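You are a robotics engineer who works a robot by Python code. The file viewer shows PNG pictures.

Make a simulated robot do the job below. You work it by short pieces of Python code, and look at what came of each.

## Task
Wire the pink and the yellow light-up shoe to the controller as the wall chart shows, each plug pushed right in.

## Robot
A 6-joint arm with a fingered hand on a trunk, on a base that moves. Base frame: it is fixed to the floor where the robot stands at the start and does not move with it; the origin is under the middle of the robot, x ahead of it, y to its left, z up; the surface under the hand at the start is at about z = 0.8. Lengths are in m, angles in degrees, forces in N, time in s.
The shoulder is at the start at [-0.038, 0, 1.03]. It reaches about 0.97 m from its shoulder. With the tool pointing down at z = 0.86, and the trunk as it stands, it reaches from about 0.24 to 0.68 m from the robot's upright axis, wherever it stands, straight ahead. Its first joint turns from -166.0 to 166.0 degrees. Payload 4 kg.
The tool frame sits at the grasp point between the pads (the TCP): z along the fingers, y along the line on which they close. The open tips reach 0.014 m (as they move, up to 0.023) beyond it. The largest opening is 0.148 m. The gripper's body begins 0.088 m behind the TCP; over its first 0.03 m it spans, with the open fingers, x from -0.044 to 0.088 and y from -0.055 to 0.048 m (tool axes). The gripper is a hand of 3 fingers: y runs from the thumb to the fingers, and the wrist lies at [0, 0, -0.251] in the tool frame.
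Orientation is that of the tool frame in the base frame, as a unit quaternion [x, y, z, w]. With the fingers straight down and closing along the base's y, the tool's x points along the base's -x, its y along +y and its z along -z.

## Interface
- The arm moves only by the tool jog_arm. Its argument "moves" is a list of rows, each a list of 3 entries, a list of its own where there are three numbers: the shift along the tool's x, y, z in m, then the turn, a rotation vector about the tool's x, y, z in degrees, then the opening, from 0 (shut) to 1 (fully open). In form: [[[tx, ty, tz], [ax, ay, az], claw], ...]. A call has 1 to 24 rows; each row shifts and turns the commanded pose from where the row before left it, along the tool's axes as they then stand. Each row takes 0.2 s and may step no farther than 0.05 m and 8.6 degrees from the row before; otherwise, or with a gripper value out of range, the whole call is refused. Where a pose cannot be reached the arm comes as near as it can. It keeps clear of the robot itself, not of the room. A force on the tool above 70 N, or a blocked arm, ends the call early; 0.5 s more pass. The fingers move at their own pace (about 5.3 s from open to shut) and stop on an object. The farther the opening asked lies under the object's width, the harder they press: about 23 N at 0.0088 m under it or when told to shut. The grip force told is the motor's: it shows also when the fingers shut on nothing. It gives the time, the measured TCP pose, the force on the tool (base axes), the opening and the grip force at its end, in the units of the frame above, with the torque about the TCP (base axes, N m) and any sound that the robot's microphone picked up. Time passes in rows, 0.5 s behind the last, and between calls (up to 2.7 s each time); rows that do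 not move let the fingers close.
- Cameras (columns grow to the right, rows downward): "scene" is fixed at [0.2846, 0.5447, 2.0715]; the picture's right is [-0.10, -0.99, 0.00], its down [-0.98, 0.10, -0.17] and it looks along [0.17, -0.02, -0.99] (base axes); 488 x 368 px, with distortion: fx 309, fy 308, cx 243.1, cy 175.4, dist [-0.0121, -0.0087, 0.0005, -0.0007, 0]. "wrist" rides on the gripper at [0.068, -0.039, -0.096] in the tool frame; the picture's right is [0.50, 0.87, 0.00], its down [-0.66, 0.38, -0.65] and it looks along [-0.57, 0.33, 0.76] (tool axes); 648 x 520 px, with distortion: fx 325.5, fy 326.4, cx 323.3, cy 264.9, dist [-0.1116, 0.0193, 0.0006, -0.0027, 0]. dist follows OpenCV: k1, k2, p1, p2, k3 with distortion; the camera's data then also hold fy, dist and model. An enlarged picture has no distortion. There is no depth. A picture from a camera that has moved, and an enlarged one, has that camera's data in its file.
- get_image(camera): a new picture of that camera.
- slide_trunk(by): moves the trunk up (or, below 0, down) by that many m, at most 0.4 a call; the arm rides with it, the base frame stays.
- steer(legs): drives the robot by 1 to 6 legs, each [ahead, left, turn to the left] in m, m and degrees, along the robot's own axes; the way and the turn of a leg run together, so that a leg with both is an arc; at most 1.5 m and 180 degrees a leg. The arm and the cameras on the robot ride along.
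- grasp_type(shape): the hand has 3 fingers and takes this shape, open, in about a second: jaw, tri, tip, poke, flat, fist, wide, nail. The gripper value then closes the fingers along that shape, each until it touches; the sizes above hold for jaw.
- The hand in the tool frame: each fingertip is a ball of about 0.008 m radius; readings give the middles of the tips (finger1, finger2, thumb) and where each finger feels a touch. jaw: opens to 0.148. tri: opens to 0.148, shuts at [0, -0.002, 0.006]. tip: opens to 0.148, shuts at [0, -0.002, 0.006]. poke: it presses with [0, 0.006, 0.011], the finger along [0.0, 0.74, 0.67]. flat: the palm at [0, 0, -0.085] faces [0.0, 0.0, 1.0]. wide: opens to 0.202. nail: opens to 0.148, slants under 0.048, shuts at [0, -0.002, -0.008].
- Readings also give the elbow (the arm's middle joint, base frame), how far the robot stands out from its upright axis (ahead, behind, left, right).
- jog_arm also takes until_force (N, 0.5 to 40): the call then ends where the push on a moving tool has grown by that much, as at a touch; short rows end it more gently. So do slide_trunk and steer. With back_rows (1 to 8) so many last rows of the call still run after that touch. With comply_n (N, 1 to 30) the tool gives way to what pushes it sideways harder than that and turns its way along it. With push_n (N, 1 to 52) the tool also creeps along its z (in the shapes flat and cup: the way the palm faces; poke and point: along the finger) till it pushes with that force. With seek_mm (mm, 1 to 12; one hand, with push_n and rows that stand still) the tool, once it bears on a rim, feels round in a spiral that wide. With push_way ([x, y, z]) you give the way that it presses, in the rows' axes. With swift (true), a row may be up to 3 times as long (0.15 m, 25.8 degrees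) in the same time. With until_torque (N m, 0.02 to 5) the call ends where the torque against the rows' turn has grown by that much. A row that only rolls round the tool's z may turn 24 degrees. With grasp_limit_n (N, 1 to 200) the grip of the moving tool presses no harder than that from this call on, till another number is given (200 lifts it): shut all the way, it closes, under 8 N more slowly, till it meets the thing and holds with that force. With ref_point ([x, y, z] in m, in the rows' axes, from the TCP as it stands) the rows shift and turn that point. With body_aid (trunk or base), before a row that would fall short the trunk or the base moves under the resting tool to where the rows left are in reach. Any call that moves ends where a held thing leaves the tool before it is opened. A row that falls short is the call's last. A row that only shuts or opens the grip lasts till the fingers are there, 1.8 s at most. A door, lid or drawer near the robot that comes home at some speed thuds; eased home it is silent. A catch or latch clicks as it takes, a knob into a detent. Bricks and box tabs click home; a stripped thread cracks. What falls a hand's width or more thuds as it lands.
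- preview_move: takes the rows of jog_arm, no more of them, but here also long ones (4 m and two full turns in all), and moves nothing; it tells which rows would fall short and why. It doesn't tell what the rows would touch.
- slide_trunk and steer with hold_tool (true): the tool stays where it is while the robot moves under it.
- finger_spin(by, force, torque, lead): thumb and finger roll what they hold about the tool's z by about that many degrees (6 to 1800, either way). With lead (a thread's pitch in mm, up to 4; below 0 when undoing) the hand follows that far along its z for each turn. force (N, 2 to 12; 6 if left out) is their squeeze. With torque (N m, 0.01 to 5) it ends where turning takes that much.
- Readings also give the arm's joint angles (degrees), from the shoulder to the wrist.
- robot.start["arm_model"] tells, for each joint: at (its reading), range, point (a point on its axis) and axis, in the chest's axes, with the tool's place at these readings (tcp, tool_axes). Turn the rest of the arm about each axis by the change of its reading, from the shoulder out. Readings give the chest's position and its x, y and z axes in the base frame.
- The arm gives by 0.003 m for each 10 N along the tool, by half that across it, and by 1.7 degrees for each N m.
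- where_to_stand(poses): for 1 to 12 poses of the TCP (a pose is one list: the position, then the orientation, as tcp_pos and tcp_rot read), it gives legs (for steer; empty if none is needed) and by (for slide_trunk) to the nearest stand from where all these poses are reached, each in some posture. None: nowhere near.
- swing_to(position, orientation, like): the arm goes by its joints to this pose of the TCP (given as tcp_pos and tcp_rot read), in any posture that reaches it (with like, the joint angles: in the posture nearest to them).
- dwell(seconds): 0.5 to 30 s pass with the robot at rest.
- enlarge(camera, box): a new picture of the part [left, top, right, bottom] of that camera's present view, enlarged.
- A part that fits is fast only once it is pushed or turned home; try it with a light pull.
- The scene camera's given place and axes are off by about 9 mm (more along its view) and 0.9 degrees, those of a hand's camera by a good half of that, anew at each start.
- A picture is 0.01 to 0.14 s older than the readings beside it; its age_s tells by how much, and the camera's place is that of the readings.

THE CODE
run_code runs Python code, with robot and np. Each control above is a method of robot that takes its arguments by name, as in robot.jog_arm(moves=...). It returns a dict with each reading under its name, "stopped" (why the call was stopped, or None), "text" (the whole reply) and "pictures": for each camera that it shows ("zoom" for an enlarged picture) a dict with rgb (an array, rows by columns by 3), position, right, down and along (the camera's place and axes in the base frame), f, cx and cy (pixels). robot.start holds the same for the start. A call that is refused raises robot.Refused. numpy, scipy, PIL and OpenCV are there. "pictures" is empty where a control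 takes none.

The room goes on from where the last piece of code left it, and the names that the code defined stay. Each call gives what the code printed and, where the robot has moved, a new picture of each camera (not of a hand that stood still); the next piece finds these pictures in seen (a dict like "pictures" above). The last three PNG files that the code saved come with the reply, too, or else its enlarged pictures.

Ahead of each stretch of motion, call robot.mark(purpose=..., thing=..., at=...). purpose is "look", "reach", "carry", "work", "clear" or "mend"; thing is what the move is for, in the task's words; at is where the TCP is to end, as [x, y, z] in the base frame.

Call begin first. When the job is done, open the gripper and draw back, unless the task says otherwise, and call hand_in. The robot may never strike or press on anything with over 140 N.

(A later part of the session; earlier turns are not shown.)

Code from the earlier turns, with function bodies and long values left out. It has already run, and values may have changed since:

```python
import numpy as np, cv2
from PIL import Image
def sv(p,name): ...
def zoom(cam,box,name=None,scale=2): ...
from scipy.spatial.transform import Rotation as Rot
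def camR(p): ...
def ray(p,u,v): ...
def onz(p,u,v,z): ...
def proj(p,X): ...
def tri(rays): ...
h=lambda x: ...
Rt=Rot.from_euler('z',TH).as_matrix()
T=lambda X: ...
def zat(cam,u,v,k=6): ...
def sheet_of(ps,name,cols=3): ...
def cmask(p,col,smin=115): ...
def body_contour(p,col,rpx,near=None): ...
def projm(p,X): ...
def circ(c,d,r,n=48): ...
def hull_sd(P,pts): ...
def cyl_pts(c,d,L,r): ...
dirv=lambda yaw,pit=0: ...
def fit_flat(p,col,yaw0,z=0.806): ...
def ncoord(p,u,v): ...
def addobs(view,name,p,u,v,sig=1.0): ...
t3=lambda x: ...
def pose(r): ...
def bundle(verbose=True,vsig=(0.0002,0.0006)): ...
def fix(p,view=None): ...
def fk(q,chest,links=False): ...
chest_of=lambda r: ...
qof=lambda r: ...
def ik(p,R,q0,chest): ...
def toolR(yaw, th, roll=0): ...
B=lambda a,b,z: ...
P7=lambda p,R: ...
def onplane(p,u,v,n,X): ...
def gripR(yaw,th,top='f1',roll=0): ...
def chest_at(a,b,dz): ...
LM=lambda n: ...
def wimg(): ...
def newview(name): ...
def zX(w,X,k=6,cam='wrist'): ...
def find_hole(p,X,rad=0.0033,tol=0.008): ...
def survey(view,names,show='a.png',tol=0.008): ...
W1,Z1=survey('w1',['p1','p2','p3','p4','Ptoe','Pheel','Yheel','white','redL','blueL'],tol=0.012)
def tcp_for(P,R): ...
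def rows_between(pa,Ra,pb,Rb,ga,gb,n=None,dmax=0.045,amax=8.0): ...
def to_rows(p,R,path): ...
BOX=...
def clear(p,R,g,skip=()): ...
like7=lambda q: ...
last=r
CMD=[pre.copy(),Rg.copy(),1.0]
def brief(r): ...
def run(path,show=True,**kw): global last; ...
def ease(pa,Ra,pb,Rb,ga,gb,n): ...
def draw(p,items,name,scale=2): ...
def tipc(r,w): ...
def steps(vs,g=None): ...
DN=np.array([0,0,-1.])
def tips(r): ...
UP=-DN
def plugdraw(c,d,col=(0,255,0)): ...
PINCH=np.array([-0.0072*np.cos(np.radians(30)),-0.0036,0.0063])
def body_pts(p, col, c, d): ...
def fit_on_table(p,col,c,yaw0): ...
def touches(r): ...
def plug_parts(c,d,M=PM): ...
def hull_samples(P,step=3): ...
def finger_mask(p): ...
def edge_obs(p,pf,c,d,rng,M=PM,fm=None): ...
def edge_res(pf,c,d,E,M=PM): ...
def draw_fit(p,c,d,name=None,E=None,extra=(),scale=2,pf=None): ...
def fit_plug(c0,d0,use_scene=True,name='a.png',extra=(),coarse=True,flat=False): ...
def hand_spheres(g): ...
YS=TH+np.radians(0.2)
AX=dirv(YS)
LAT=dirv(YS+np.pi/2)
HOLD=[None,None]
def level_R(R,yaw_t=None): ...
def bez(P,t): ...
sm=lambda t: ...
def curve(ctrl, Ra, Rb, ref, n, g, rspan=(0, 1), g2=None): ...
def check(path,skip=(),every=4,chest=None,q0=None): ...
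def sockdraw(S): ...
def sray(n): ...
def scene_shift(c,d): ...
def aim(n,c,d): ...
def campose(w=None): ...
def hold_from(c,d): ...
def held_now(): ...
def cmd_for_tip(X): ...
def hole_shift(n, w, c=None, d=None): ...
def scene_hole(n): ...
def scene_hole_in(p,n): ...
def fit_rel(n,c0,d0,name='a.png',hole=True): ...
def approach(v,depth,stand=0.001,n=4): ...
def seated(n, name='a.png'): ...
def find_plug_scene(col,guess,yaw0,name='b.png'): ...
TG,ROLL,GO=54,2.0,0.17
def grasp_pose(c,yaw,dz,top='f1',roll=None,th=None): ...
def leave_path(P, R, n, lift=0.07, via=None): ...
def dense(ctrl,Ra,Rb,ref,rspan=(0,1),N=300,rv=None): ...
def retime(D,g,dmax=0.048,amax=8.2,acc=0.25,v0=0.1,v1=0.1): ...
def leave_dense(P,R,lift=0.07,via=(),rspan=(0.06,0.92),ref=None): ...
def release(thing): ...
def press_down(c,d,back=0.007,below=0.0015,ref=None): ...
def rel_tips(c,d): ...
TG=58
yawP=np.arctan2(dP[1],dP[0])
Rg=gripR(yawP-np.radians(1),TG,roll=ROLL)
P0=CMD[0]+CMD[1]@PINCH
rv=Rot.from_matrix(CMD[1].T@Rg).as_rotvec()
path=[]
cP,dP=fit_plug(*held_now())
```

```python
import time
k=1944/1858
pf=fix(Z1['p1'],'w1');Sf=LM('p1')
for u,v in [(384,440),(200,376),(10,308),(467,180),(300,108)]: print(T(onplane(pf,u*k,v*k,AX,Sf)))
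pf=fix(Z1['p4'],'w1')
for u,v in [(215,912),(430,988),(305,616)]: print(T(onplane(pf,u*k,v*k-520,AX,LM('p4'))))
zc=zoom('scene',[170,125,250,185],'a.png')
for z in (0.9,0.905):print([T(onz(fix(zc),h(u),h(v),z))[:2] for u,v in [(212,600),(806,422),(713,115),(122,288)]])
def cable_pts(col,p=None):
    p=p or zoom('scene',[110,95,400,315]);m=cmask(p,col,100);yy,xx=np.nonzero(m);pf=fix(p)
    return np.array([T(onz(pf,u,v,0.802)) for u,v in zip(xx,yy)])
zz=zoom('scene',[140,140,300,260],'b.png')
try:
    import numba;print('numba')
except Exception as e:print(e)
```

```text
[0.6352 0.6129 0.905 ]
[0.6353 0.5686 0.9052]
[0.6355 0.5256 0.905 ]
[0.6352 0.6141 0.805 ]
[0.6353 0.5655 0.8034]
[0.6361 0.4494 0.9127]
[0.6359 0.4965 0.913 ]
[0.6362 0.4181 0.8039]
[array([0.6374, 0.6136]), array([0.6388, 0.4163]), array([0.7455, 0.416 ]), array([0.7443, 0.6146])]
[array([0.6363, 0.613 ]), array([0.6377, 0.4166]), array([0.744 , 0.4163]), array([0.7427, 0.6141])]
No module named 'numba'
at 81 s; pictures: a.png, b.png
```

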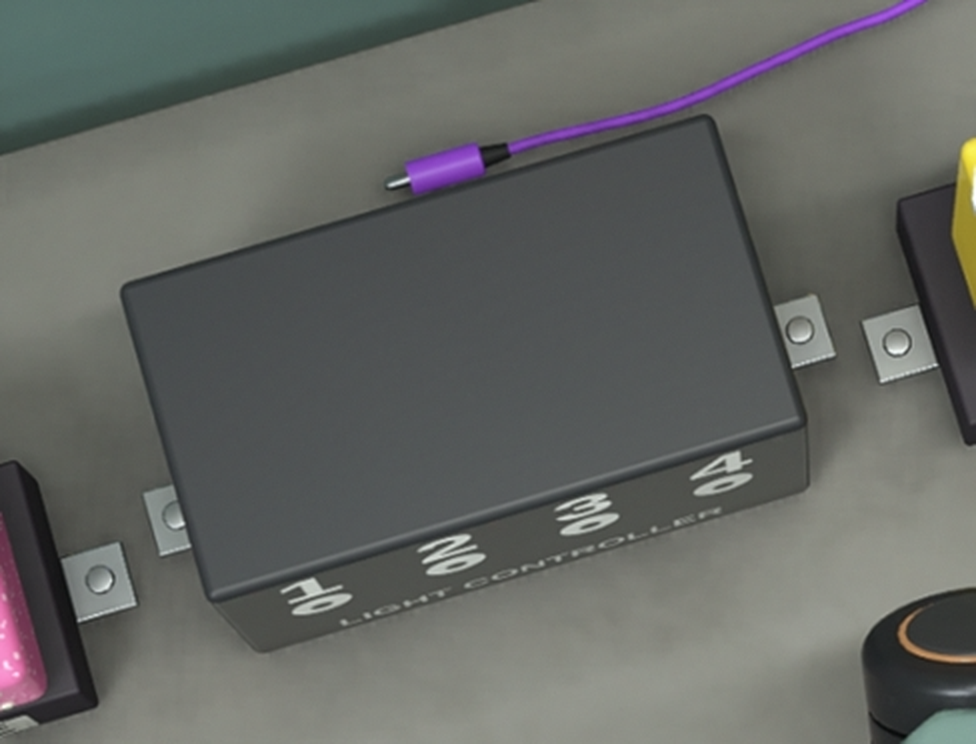

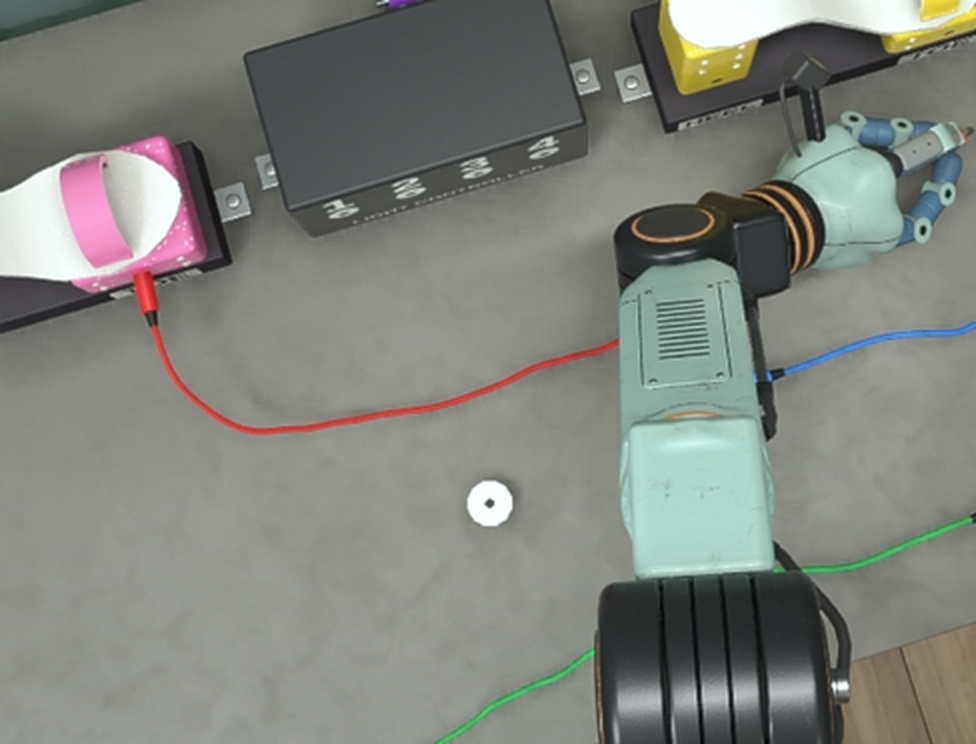

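```python
BOX['ctrl']=([0.6355,0.415,0.8],[0.745,0.615,0.904])
DL=0.0231;NN=31
def rod_step(X,fixed,ell=0.075,mu=0.4,it=25,disc=None):
    # X: nodes in table axes; fixed: {index: place}; forces in units of the lead's weight per metre
    w=np.full(NN,DL);w[[0,1,2,-3,-2,-1]]+=0.08
    kb=np.full(NN-2,ell**3/DL**3);kb[[0,-1]]*=300;kb[[1,-2]]*=2
    D2=np.diff(np.eye(NN),2,axis=0);Kb=np.kron(D2.T@(kb[:,None]*D2),np.eye(3));ks=3e4;kc=3e3
    rad=np.full(NN,0.002);rad[[0,1,2,-3,-2,-1]]=0.006
    X0=X.copy();X=X.copy()
    lo=np.array([b[0] for b in BOX.values()],float);hi=np.array([b[1] for b in BOX.values()],float);hi[0,2]=0.8
    for i,P in fixed.items():X[i]=P
    free=np.repeat([i not in fixed for i in range(NN)],3)
    for _ in range(it):
        g=(Kb@X.ravel()).reshape(-1,3);H=Kb+np.eye(3*NN)*0.3;g[:,2]+=w
        e=np.diff(X,axis=0);l=np.linalg.norm(e,axis=1);t=e/l[:,None];f=ks*(l-DL)
        g[:-1]-=f[:,None]*t;g[1:]+=f[:,None]*t
        for i in range(NN-1):
            tt=np.outer(t[i],t[i]);A=ks*tt+min(max(f[i],0),2)/l[i]*(np.eye(3)-tt);a,b=slice(3*i,3*i+3),slice(3*i+3,3*i+6)
            H[a,a]+=A;H[b,b]+=A;H[a,b]-=A;H[b,a]-=A
        dd=np.maximum(lo[None]-X[:,None],X[:,None]-hi[None]);sd=np.where(dd.max(2)>0,np.linalg.norm(np.maximum(dd,0),axis=2),dd.max(2))-rad[:,None]-np.r_[0,np.full(len(lo)-1,0.003)][None]
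        for i,j in zip(*np.nonzero(sd<1e-5)):
            sg=np.sign(X[i]-(lo[j]+hi[j])/2);n=np.maximum(dd[i,j],0)*sg if dd[i,j].max()>0 else np.eye(3)[dd[i,j].argmax()]*sg;n/=np.linalg.norm(n)
            a=slice(3*i,3*i+3);g[i]+=kc*sd[i,j]*n;H[a,a]+=kc*np.outer(n,n)
            Pt=np.eye(3)-np.outer(n,n);u=Pt@(X[i]-X0[i]);c=mu*min(max(-kc*sd[i,j],0),4*w[i])/max(np.linalg.norm(u),1e-4);g[i]+=c*u;H[a,a]+=c*Pt
        dx=np.zeros(3*NN);dx[free]=-np.linalg.solve(H[np.ix_(free,free)],g.ravel()[free]);m=np.abs(dx).max();X+=dx.reshape(-1,3)*min(1,0.002/max(m,1e-9))
        if m<3e-5:break
    return X
def rod_move(X,end,poses,other_fixed,**kw):
    # poses: list of (centre, direction) of the plug at 'end' (0 or 1), table axes
    idx=[0,1,2] if end==0 else [NN-1,NN-2,NN-3];oth=[NN-1,NN-2,NN-3] if end==0 else [0,1,2];hist=[X]
    for c,d in poses:
        c0=X[idx[1]].copy();d0=(X[idx[0]]-X[idx[2]])/(2*DL);n=max(1,int(np.ceil(max(np.linalg.norm(c-c0)/0.003,np.linalg.norm(d-d0)/0.04))))
        for k in range(1,n+1):
            cc=c0+(c-c0)*k/n;dd=d0+(d-d0)*k/n;dd/=np.linalg.norm(dd)
            fx={idx[0]:cc+dd*DL,idx[1]:cc,idx[2]:cc-dd*DL}
            if other_fixed:fx.update({i:X[i].copy() for i in oth})
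            X=rod_step(X,fx,**kw)
        hist.append(X)
    return hist
def rod_init(cL,cR):
    t=np.linspace(0,1,NN-2);v=cR-cL;u=v/np.linalg.norm(v);X=np.vstack([cL-u*DL,cL+t[:,None]*v,cR+u*DL]);X[3:-3,2]=0.802
    X[2:-2]+=np.cross(u,[0,0,1.])*0.008*np.sin(np.linspace(0,5*np.pi,NN-4))[:,None]
    return rod_step(X,{},it=60)
def plot_rods(hists,name='c.png',box=[100,80,400,306]):
    p=zoom('scene',box);pf=fix(p);im=cv2.resize(p['rgb'],None,fx=3,fy=3,interpolation=cv2.INTER_CUBIC)
    for hist,col in hists:
        for k,X in enumerate(hist):
            uv=(projm(pf,X@Rt.T)+0.5)*3-0.5
            for i in range(NN-1):
                low=max(X[i,2],X[i+1,2])<0.811
                cv2.line(im,tuple(int(x) for x in uv[i]),tuple(int(x) for x in uv[i+1]),col if low else tuple(int(0.5*x+127) for x in col),3 if k==len(hist)-1 else 1,cv2.LINE_AA)
    Image.fromarray(im).save(name)
DISC=T(LM('white'))[:2]
def disc_gap(hist):
    out=[]
    for X in hist:
        Y=np.concatenate([X[:-1]+(X[1:]-X[:-1])*t for t in (0,.25,.5,.75)]);Y=Y[Y[:,2]<0.8105]
        out.append(np.linalg.norm(Y[:,:2]-DISC,axis=1).min()-0.017 if len(Y) else 1)
    return (np.array(out)*1000).round().astype(int)
t0=time.time()
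X=rod_init(T(LM('redL')),T(LM('redR')))
St=T(LM('Ptoe'));a0=np.array([0.531,0.865,0.84]);a1=St-[0.035,0,0]
poses=[(a0,dirv(np.radians(100)))]+[(bez([a0,a0+[0,-0.04,0.03],a1+[-0.05,0,0.012],a1],t),dirv(np.radians(100*(1-t)))) for t in np.linspace(0.1,1,10)]+[(St-[0.013,0,0],dirv(0))]
hs=[]
for (ell,mu),col in zip([(0.05,0.4),(0.075,0.4),(0.075,0.2),(0.1,0.4)],[(0,0,255),(0,160,0),(255,128,0),(0,0,0)]):
    hh=rod_move(X,0,poses,False,ell=ell,mu=mu);hs.append((hh[-1:],col));print(ell,mu,hh[-1][-2],time.time()-t0)
plot_rods(hs)
```

```text
0.05 0.4 [0.5633 0.2232 0.806 ] 0.7756373882293701
0.075 0.4 [0.5638 0.2047 0.806 ] 2.0823137760162354
0.075 0.2 [0.5638 0.1891 0.806 ] 3.5307767391204834
0.1 0.4 [0.562  0.1901 0.806 ] 4.738229274749756
at 81 s; pictures: c.png
```

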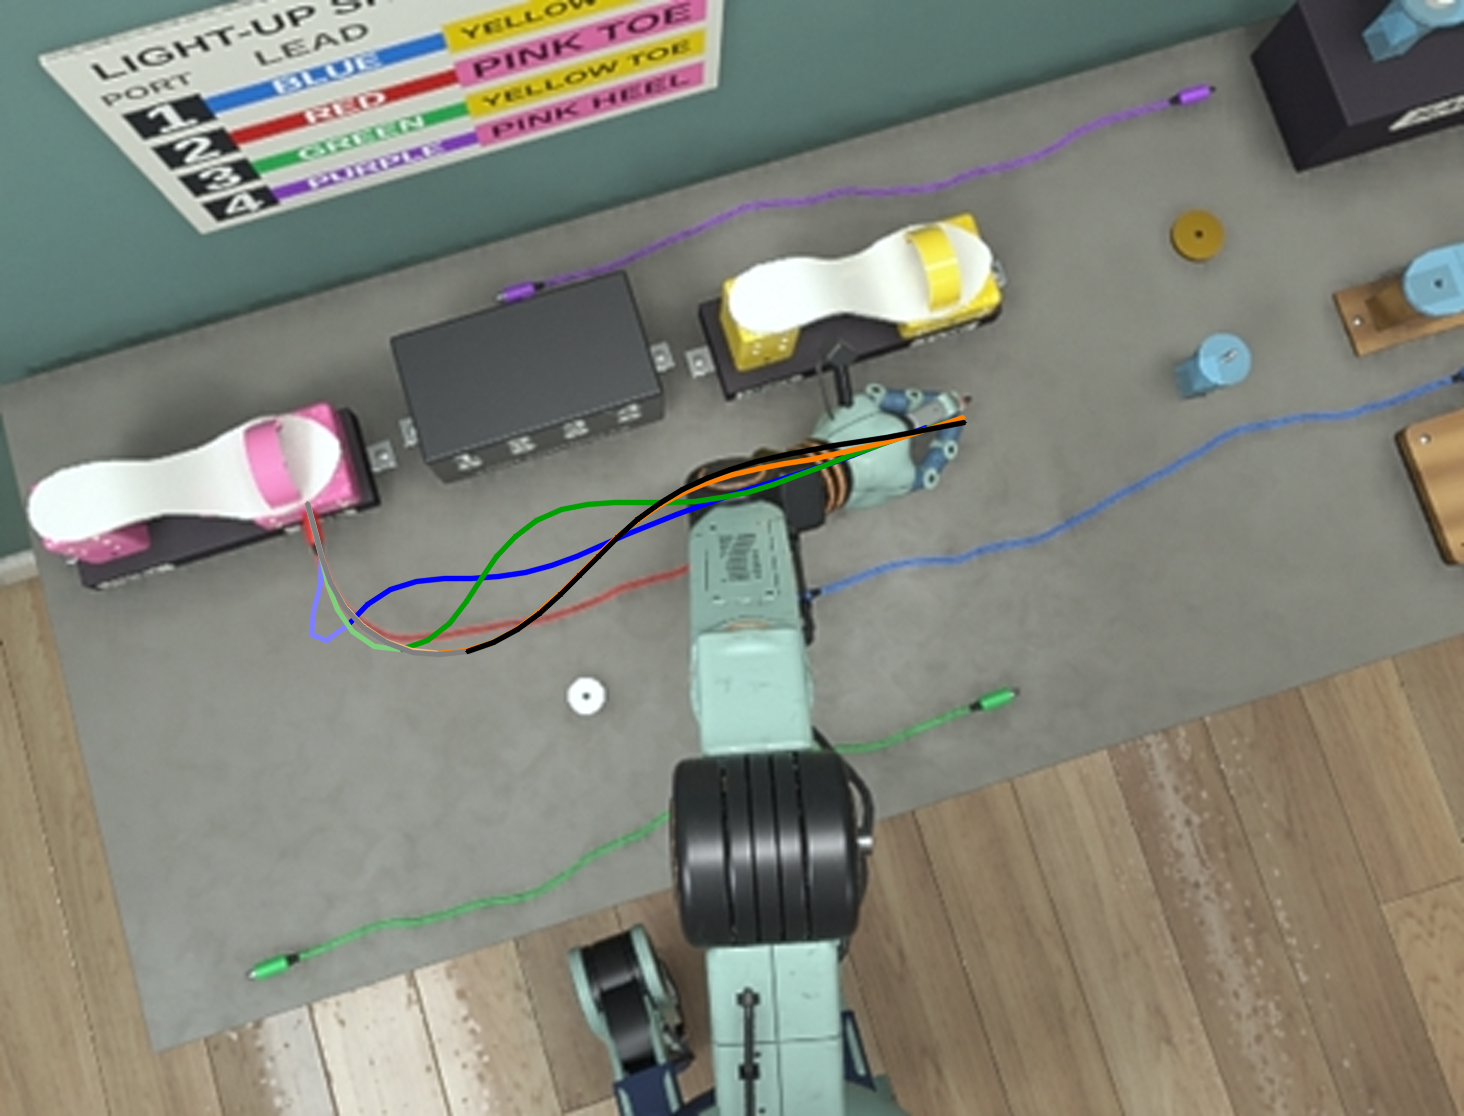

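```python
DL=0.0227
X=rod_init(T(LM('redL')),T(LM('redR')));PAR=[dict(ell=0.065,mu=0.08),dict(ell=0.075,mu=0.25)]
cT=T(cP);hs=[];XR=[]
seatc=np.array([0.632,0.47,0.915]);S2=T(LM('p2'))
p2=[(cT,dirv(np.radians(-75)))]+[(bez([cT,cT+[-0.01,0.05,0.11],seatc+[-0.04,-0.06,0.04],seatc],t),dirv(np.radians(-75-15*t))) for t in np.linspace(0.2,1,5)]
p2+=[(bez([seatc,seatc+[-0.03,0.03,0.03],S2+[-0.08,0,0.02],S2+[-0.035,0,0]],t),dirv(np.radians(-90+90*t))) for t in np.linspace(0.25,1,4)]+[(S2-[0.013,0,0],dirv(0))]
for kw,col in zip(PAR,[(0,0,255),(0,140,0)]):
    X1=rod_move(X,0,poses,False,**kw)[-1];XR.append(X1);print(X1[-2])
    hh=rod_move(X1,1,p2,True,**kw);hs.append((hh,col));print(disc_gap(hh))
plot_rods(hs)
```

```text
[0.5625 0.1873 0.806 ]
[ 59  60  34   7  -9 -13  -6 -13  -9 -15 -15 -12]
[0.5642 0.2074 0.806 ]
[84 71 54 26  3 -4 -7 -9 16 15 15  4]
at 81 s; pictures: c.png
```

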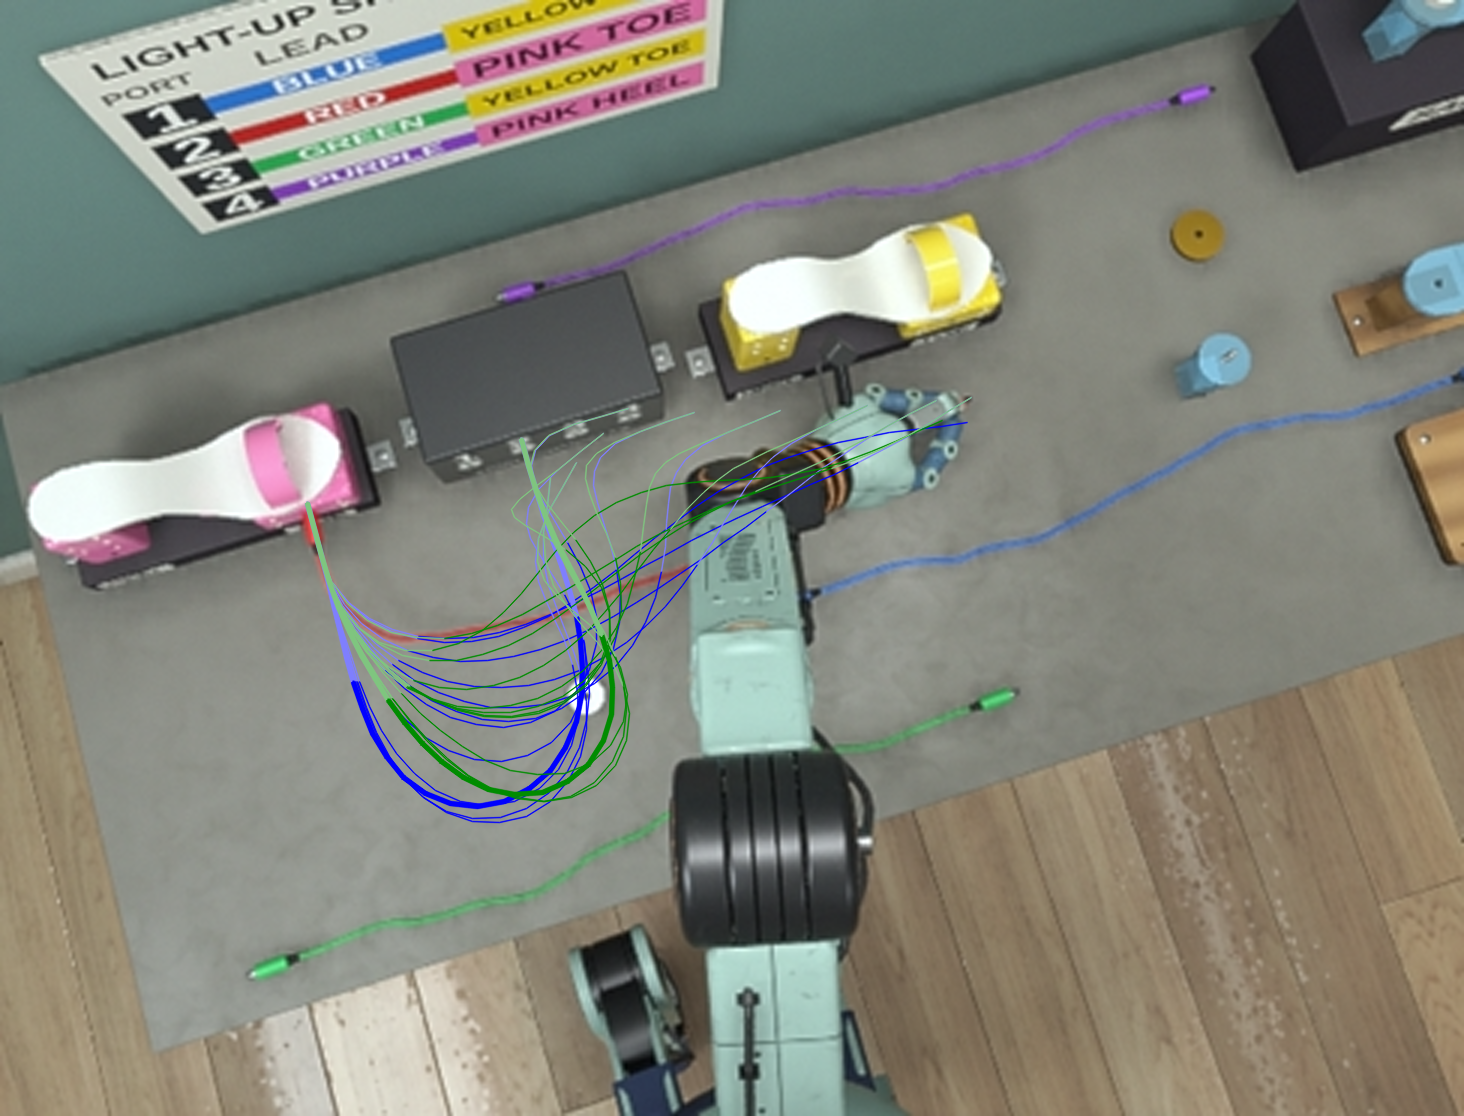

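```python
def red_plan(bs,hz,bl=0.02):
    seatc=np.array([0.632,bs,0.915])
    p=[(cT,dirv(np.radians(-75)))]+[(bez([cT,cT+[0,0.10,hz],seatc+[-0.02,0.0,hz*0.8],seatc],t),dirv(np.radians(-75-15*t))) for t in np.linspace(0.1,1,10)]
    p+=[(bez([seatc,seatc+[-0.03,0.0,0.03],S2+[-0.06,bl,0.01],S2+[-0.035,0,0]],t),dirv(np.radians(-90+90*t))) for t in np.linspace(0.25,1,4)]+[(S2-[0.013,0,0],dirv(0))]
    return p
for bs,hz in [(0.54,0.25),(0.58,0.2),(0.58,0.28)]:
    hs=[]
    for kw,col,X1 in zip(PAR,[(0,0,255),(0,140,0)],XR):
        hh=rod_move(X1,1,red_plan(bs,hz),True,**kw);hs.append((hh,col));print(bs,hz,disc_gap(hh))
plot_rods(hs)
```

```text
0.54 0.25 [ 59  60  52  50  48  46  45  43  42  41  37  21  -2   2  -5 -14 -10]
0.54 0.25 [84 71 66 64 63 61 58 55 53 51 50 49 49 49 49 50 51]
0.58 0.2 [ 59  60  44  33  24  17  16  21  26  29  30  30  14   6   0 -12  -7]
0.58 0.2 [84 71 61 52 43 37 31 28 28 30 31 31 32 32 33 40 40]
0.58 0.28 [59 60 54 53 52 52 52 52 51 50 50 49 39 36 35 53 66]
0.58 0.28 [84 71 67 66 64 63 61 60 59 59 58 57 57 57 58 62 62]
at 81 s; pictures: c.png
```

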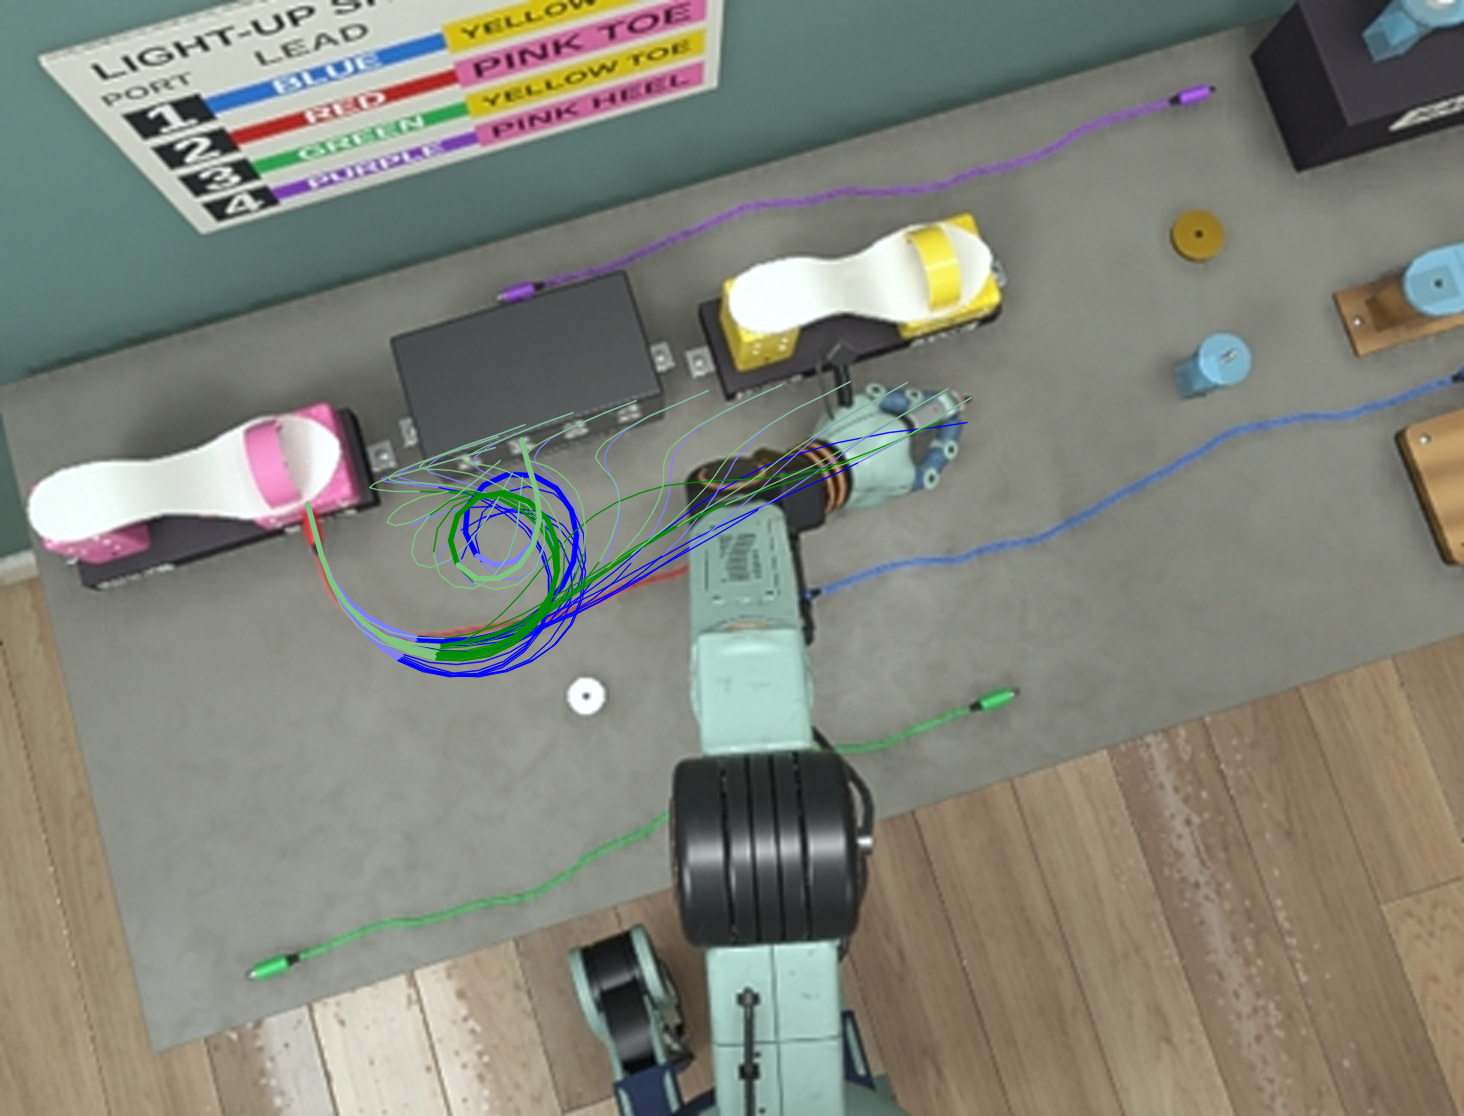

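```python
ZE=0.904
def edge_pt(b): return LM('p2')+LAT*(b-T(LM('p2'))[1])+UP*(ZE-LM('p2')[2])
def seat_pose(b,side,gap,phi=35):
    # side -1: plug points right, +1: left; the hand leans phi toward the robot
    p,R=campose();d=LAT*side;R1=level_R(R,YS+side*np.pi/2)
    u=UP*np.cos(np.radians(phi))-AX*np.sin(np.radians(phi))
    e=R1@dirv(np.radians(TOPA));e-=d*(e@d);e/=np.linalg.norm(e)
    R1=Rot.from_rotvec(d*np.arctan2(np.cross(e,u)@d,e@u)).as_matrix()@R1
    return edge_pt(b)+u*(0.006+gap),R1@R.T@CMD[1],u
TOPA=30
hold_from(cP,dP)
cS,RS,uS=seat_pose(0.57,-1,0.007);c0_=CMD[0]+CMD[1]@HOLD[0]
path=retime(dense([c0_,c0_+B(-0.02,0.08,0.25),cS+B(-0.03,0,0.2),cS],CMD[1],RS,HOLD[0],rspan=(0,0.85)),0.0,dmax=0.04,acc=0.2)
check(path,skip=[('ctrl','tip'),('ctrl','dip')]);print(clear(*path[-1]))
```

```text
rows 20 step 0.038 3.5 ikerr 0.0 margin [136.  71.  45.  53.  28. 125.] min|J5| 47 max dq 5 end [-27.  47.  71. 111. -86.  47.] clear (0.0121, 'cam', 'Yarch') at row 0
(0.0097, 'tip1', 'ctrl')
at 81 s; pictures: none, as the robot has not moved
```

```python
r=run(path)
def edgedraw(b): return [(np.array([edge_pt(b-0.05),edge_pt(b+0.04)]),(0,255,0))]
cP,dP=fit_plug(*held_now(),extra=edgedraw(0.57));rel_tips(cP,dP);print(T(cS))
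```

```text
clock: 85.3
tcp_pos: [0.5117, 0.6803, 0.9234]
tcp_rot: [0.679, -0.49, 0.485, 0.255]
force: [0.0, 1.2, -0.3]
wrist_torque: [-0.01, -0.02, 0.0]
grip_width: 0.0098
finger_force: 6.1
fingertips: [[0.0053, 0.0026, 0.0044], [-0.0101, 0.0075, 0.005], [-0.0001, -0.0115, 0.0052]]
touch: [[0.0002, -0.0018, 0.006], [-0.0082, 0.002, 0.0055], [-0.0027, -0.0082, 0.0061]]
joint angles: [-27.3, 47.4, 0.0, 70.4, 110.7, -86.0, 47.2]
joints allow a turn about the tool's z of: [120.0, -220.0]
stopped: None | T [0.6251 0.5778 0.9234] err mm [ 2.1 -0.8  0.3] deg [-0.24 -0.14 -0.12] F [ 0.2  1.2 -0.3]
wrist: c [0.6312 0.5699 0.9146] yaw -91.2 pitch 0.9 tip [0.6307 0.547  0.915 ] inl 131
both : c [0.6312 0.57   0.9147] yaw -91.2 pitch 0.9 tip [0.6307 0.547  0.9151] inl 129 scene shift [-0.0003 -0.    ]
tips rel plug mm (fwd,left,up) [array([-1.5, -6.5, 10.9]), array([ -6.5, -10.8,  -3.9]), array([-6.6,  7.4,  7.5])]
touch rel plug [array([-3.4, -1.7,  6.2]), array([-6.6, -5.4, -1.7]), array([-6.1,  4.5,  4.4])]
[0.6279 0.57   0.9146]
at 85 s; pictures: scene, wrist, a.png
```

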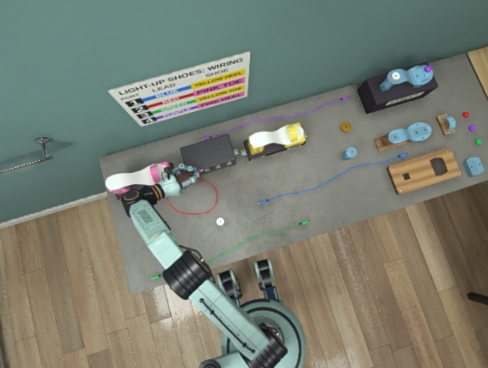

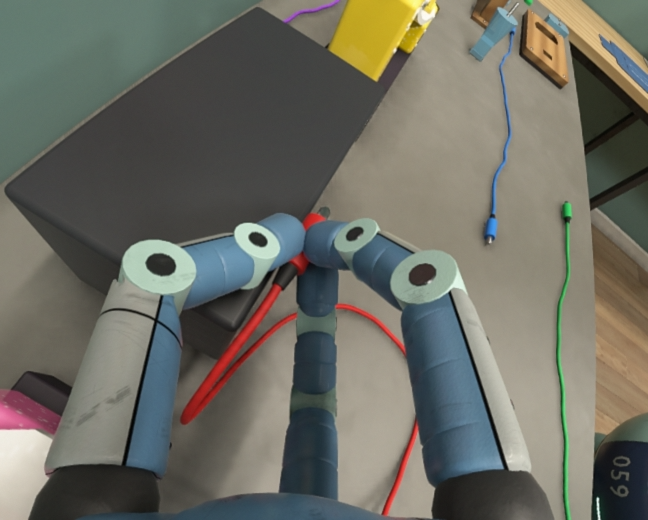

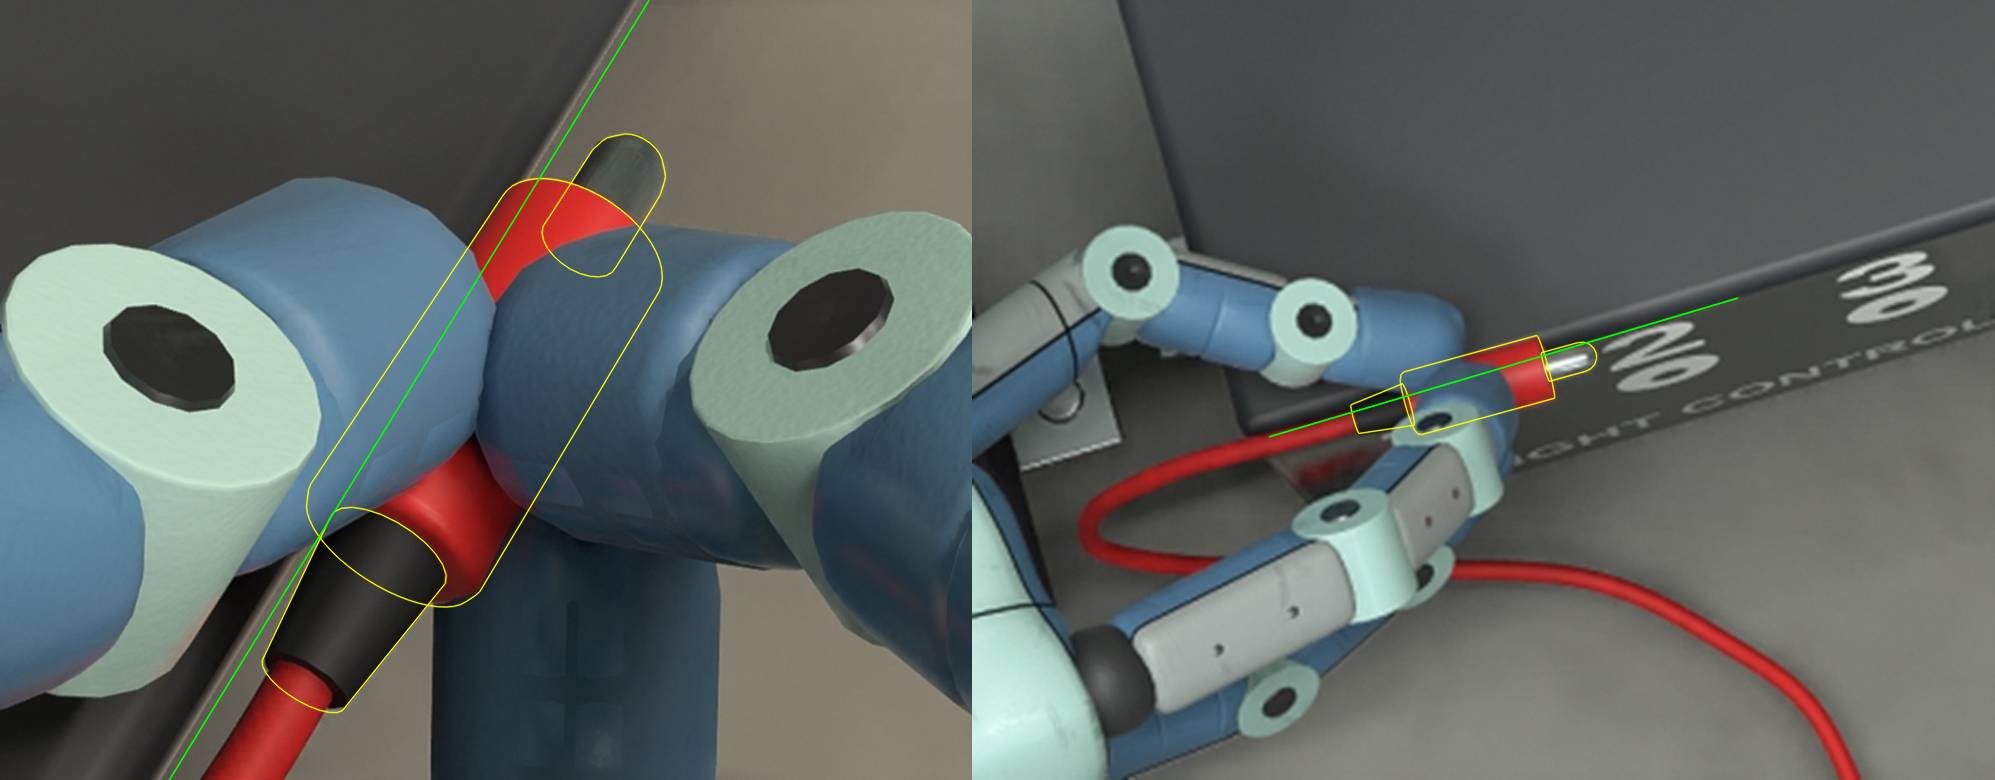

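```python
hold_from(cP,dP)
robot.mark(purpose='work',thing='red plug, pressed deeper into the fingers on the controller edge',at=[float(x) for x in CMD[0]-uS*0.009])
v=edge_pt(0.57)+AX*0.0003+uS*0.009-cP;v-=LAT*(v@LAT)
r=run(steps([v*0.6,v*0.4]+[-uS*0.001]*6+[uS*0]*2),until_force=6)
print('F along u',np.array(r['force'])@uS)
cP,dP=fit_plug(*held_now(),extra=edgedraw(0.57))
def rel_hand(c,d):
    pc,Rc=campose();e=Rc@dirv(np.radians(TOPA));e-=d*(e@d);e/=np.linalg.norm(e);M=np.stack([d,np.cross(e,d),e])
    tp=[(M@(pc+Rc@t-c)*1000).round(1) for t in last['fingertips']]
    print('tips',tp,'touch',[None if t is None else (M@(pc+Rc@t-c)*1000).round(1) for t in (last.get('touch') or [])],'tcp',(M@(pc-c)*1000).round(1),'lean %.1f'%np.degrees(np.arcsin(Rc[:,2]@d)));return tp
rel_hand(cP,dP);
```

```text
clock: 87.6
tcp_pos: [0.5118, 0.6811, 0.9147]
tcp_rot: [0.679, -0.49, 0.483, 0.256]
force: [-3.3, -0.8, -1.2]
wrist_torque: [-0.04, 0.02, 0.0]
grip_width: 0.0093
finger_force: 7.7
fingertips: [[0.004, 0.0018, 0.0045], [-0.0091, 0.0093, 0.0049], [-0.0002, -0.0118, 0.0037]]
touch: [[-0.0013, 0.0001, 0.0068], [-0.0086, 0.0047, 0.0063], [-0.0037, -0.0065, 0.005]]
joint angles: [-27.2, 48.2, 0.0, 70.2, 110.7, -85.7, 47.6]
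joints allow a turn about the tool's z of: [120.0, -220.0]
stopped in row 9: the force on the tool changed by as much as was asked; the commanded pose now lies on the row's line, as far along as the tool got
stopped: stopped in row 9: the force on the tool changed by as much as was asked; the commanded pose now lies on the row's line, as far along as the tool got | T [0.6253 0.5786 0.9147] err mm [-0.5 -0.1 -0.2] deg [-0.21  0.07 -0.24] F [-3.4 -0.2 -1.2]
F along u 0.9617454409710806
wrist: c [0.629  0.5701 0.9072] yaw -89.5 pitch -0.2 tip [0.6292 0.5471 0.9071] inl 124
both : c [0.629  0.5701 0.9072] yaw -89.5 pitch -0.3 tip [0.6292 0.5471 0.9071] inl 112 scene shift [ 0.0005 -0.0003]
tips [array([-2.5,  1.8, 10.6]), array([ -5.9, -11.3,   3.9]), array([-7.8, 11.5,  1.7])] touch [array([-3. ,  0.5,  4.8]), array([-5.5, -7.1,  1.5]), array([-7. ,  5.1,  0.8])] tcp [-8.5  1.4  8.9] lean 62.0
at 88 s; pictures: scene, wrist, a.png
```

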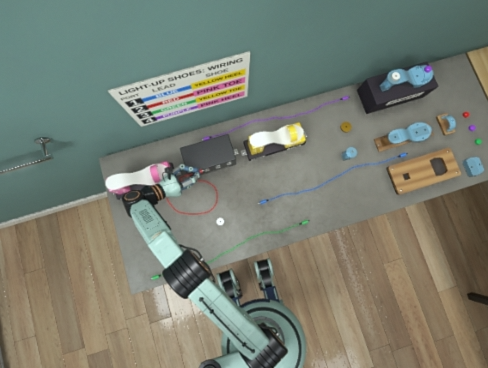

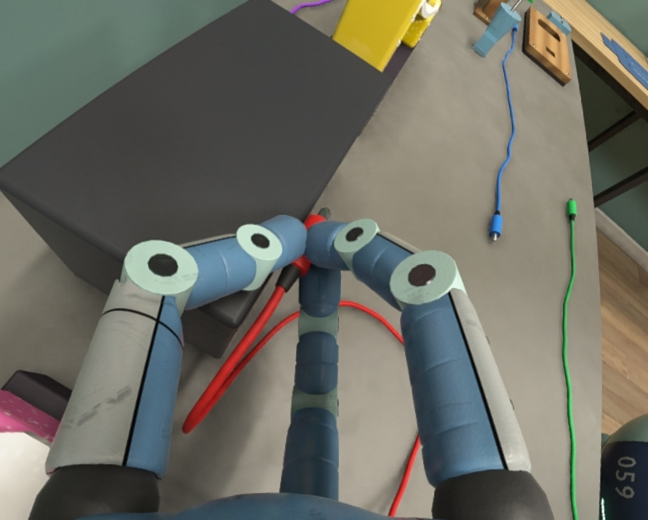

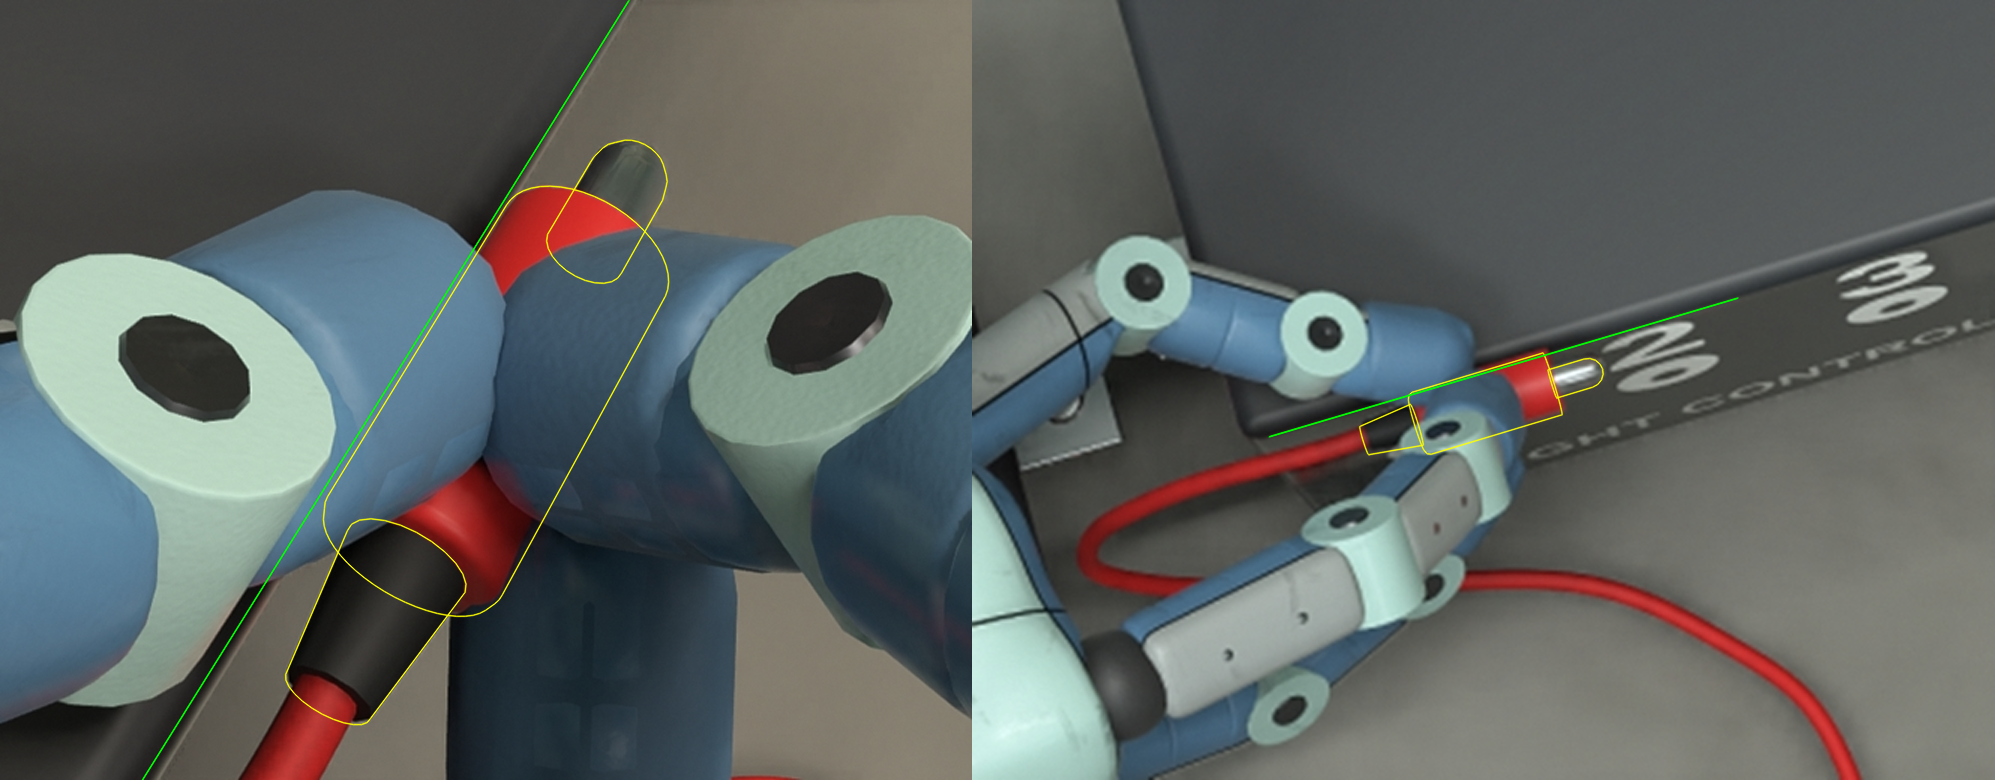

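```python
zw1=zoom('wrist',[190,290,298,376],'a.png');zw2=zoom('wrist',[0,90,162,220],'b.png');zs1=zoom('scene',[172,140,232,185],'c.png')
```

```text
at 88 s; pictures: a.png, b.png, c.png
```

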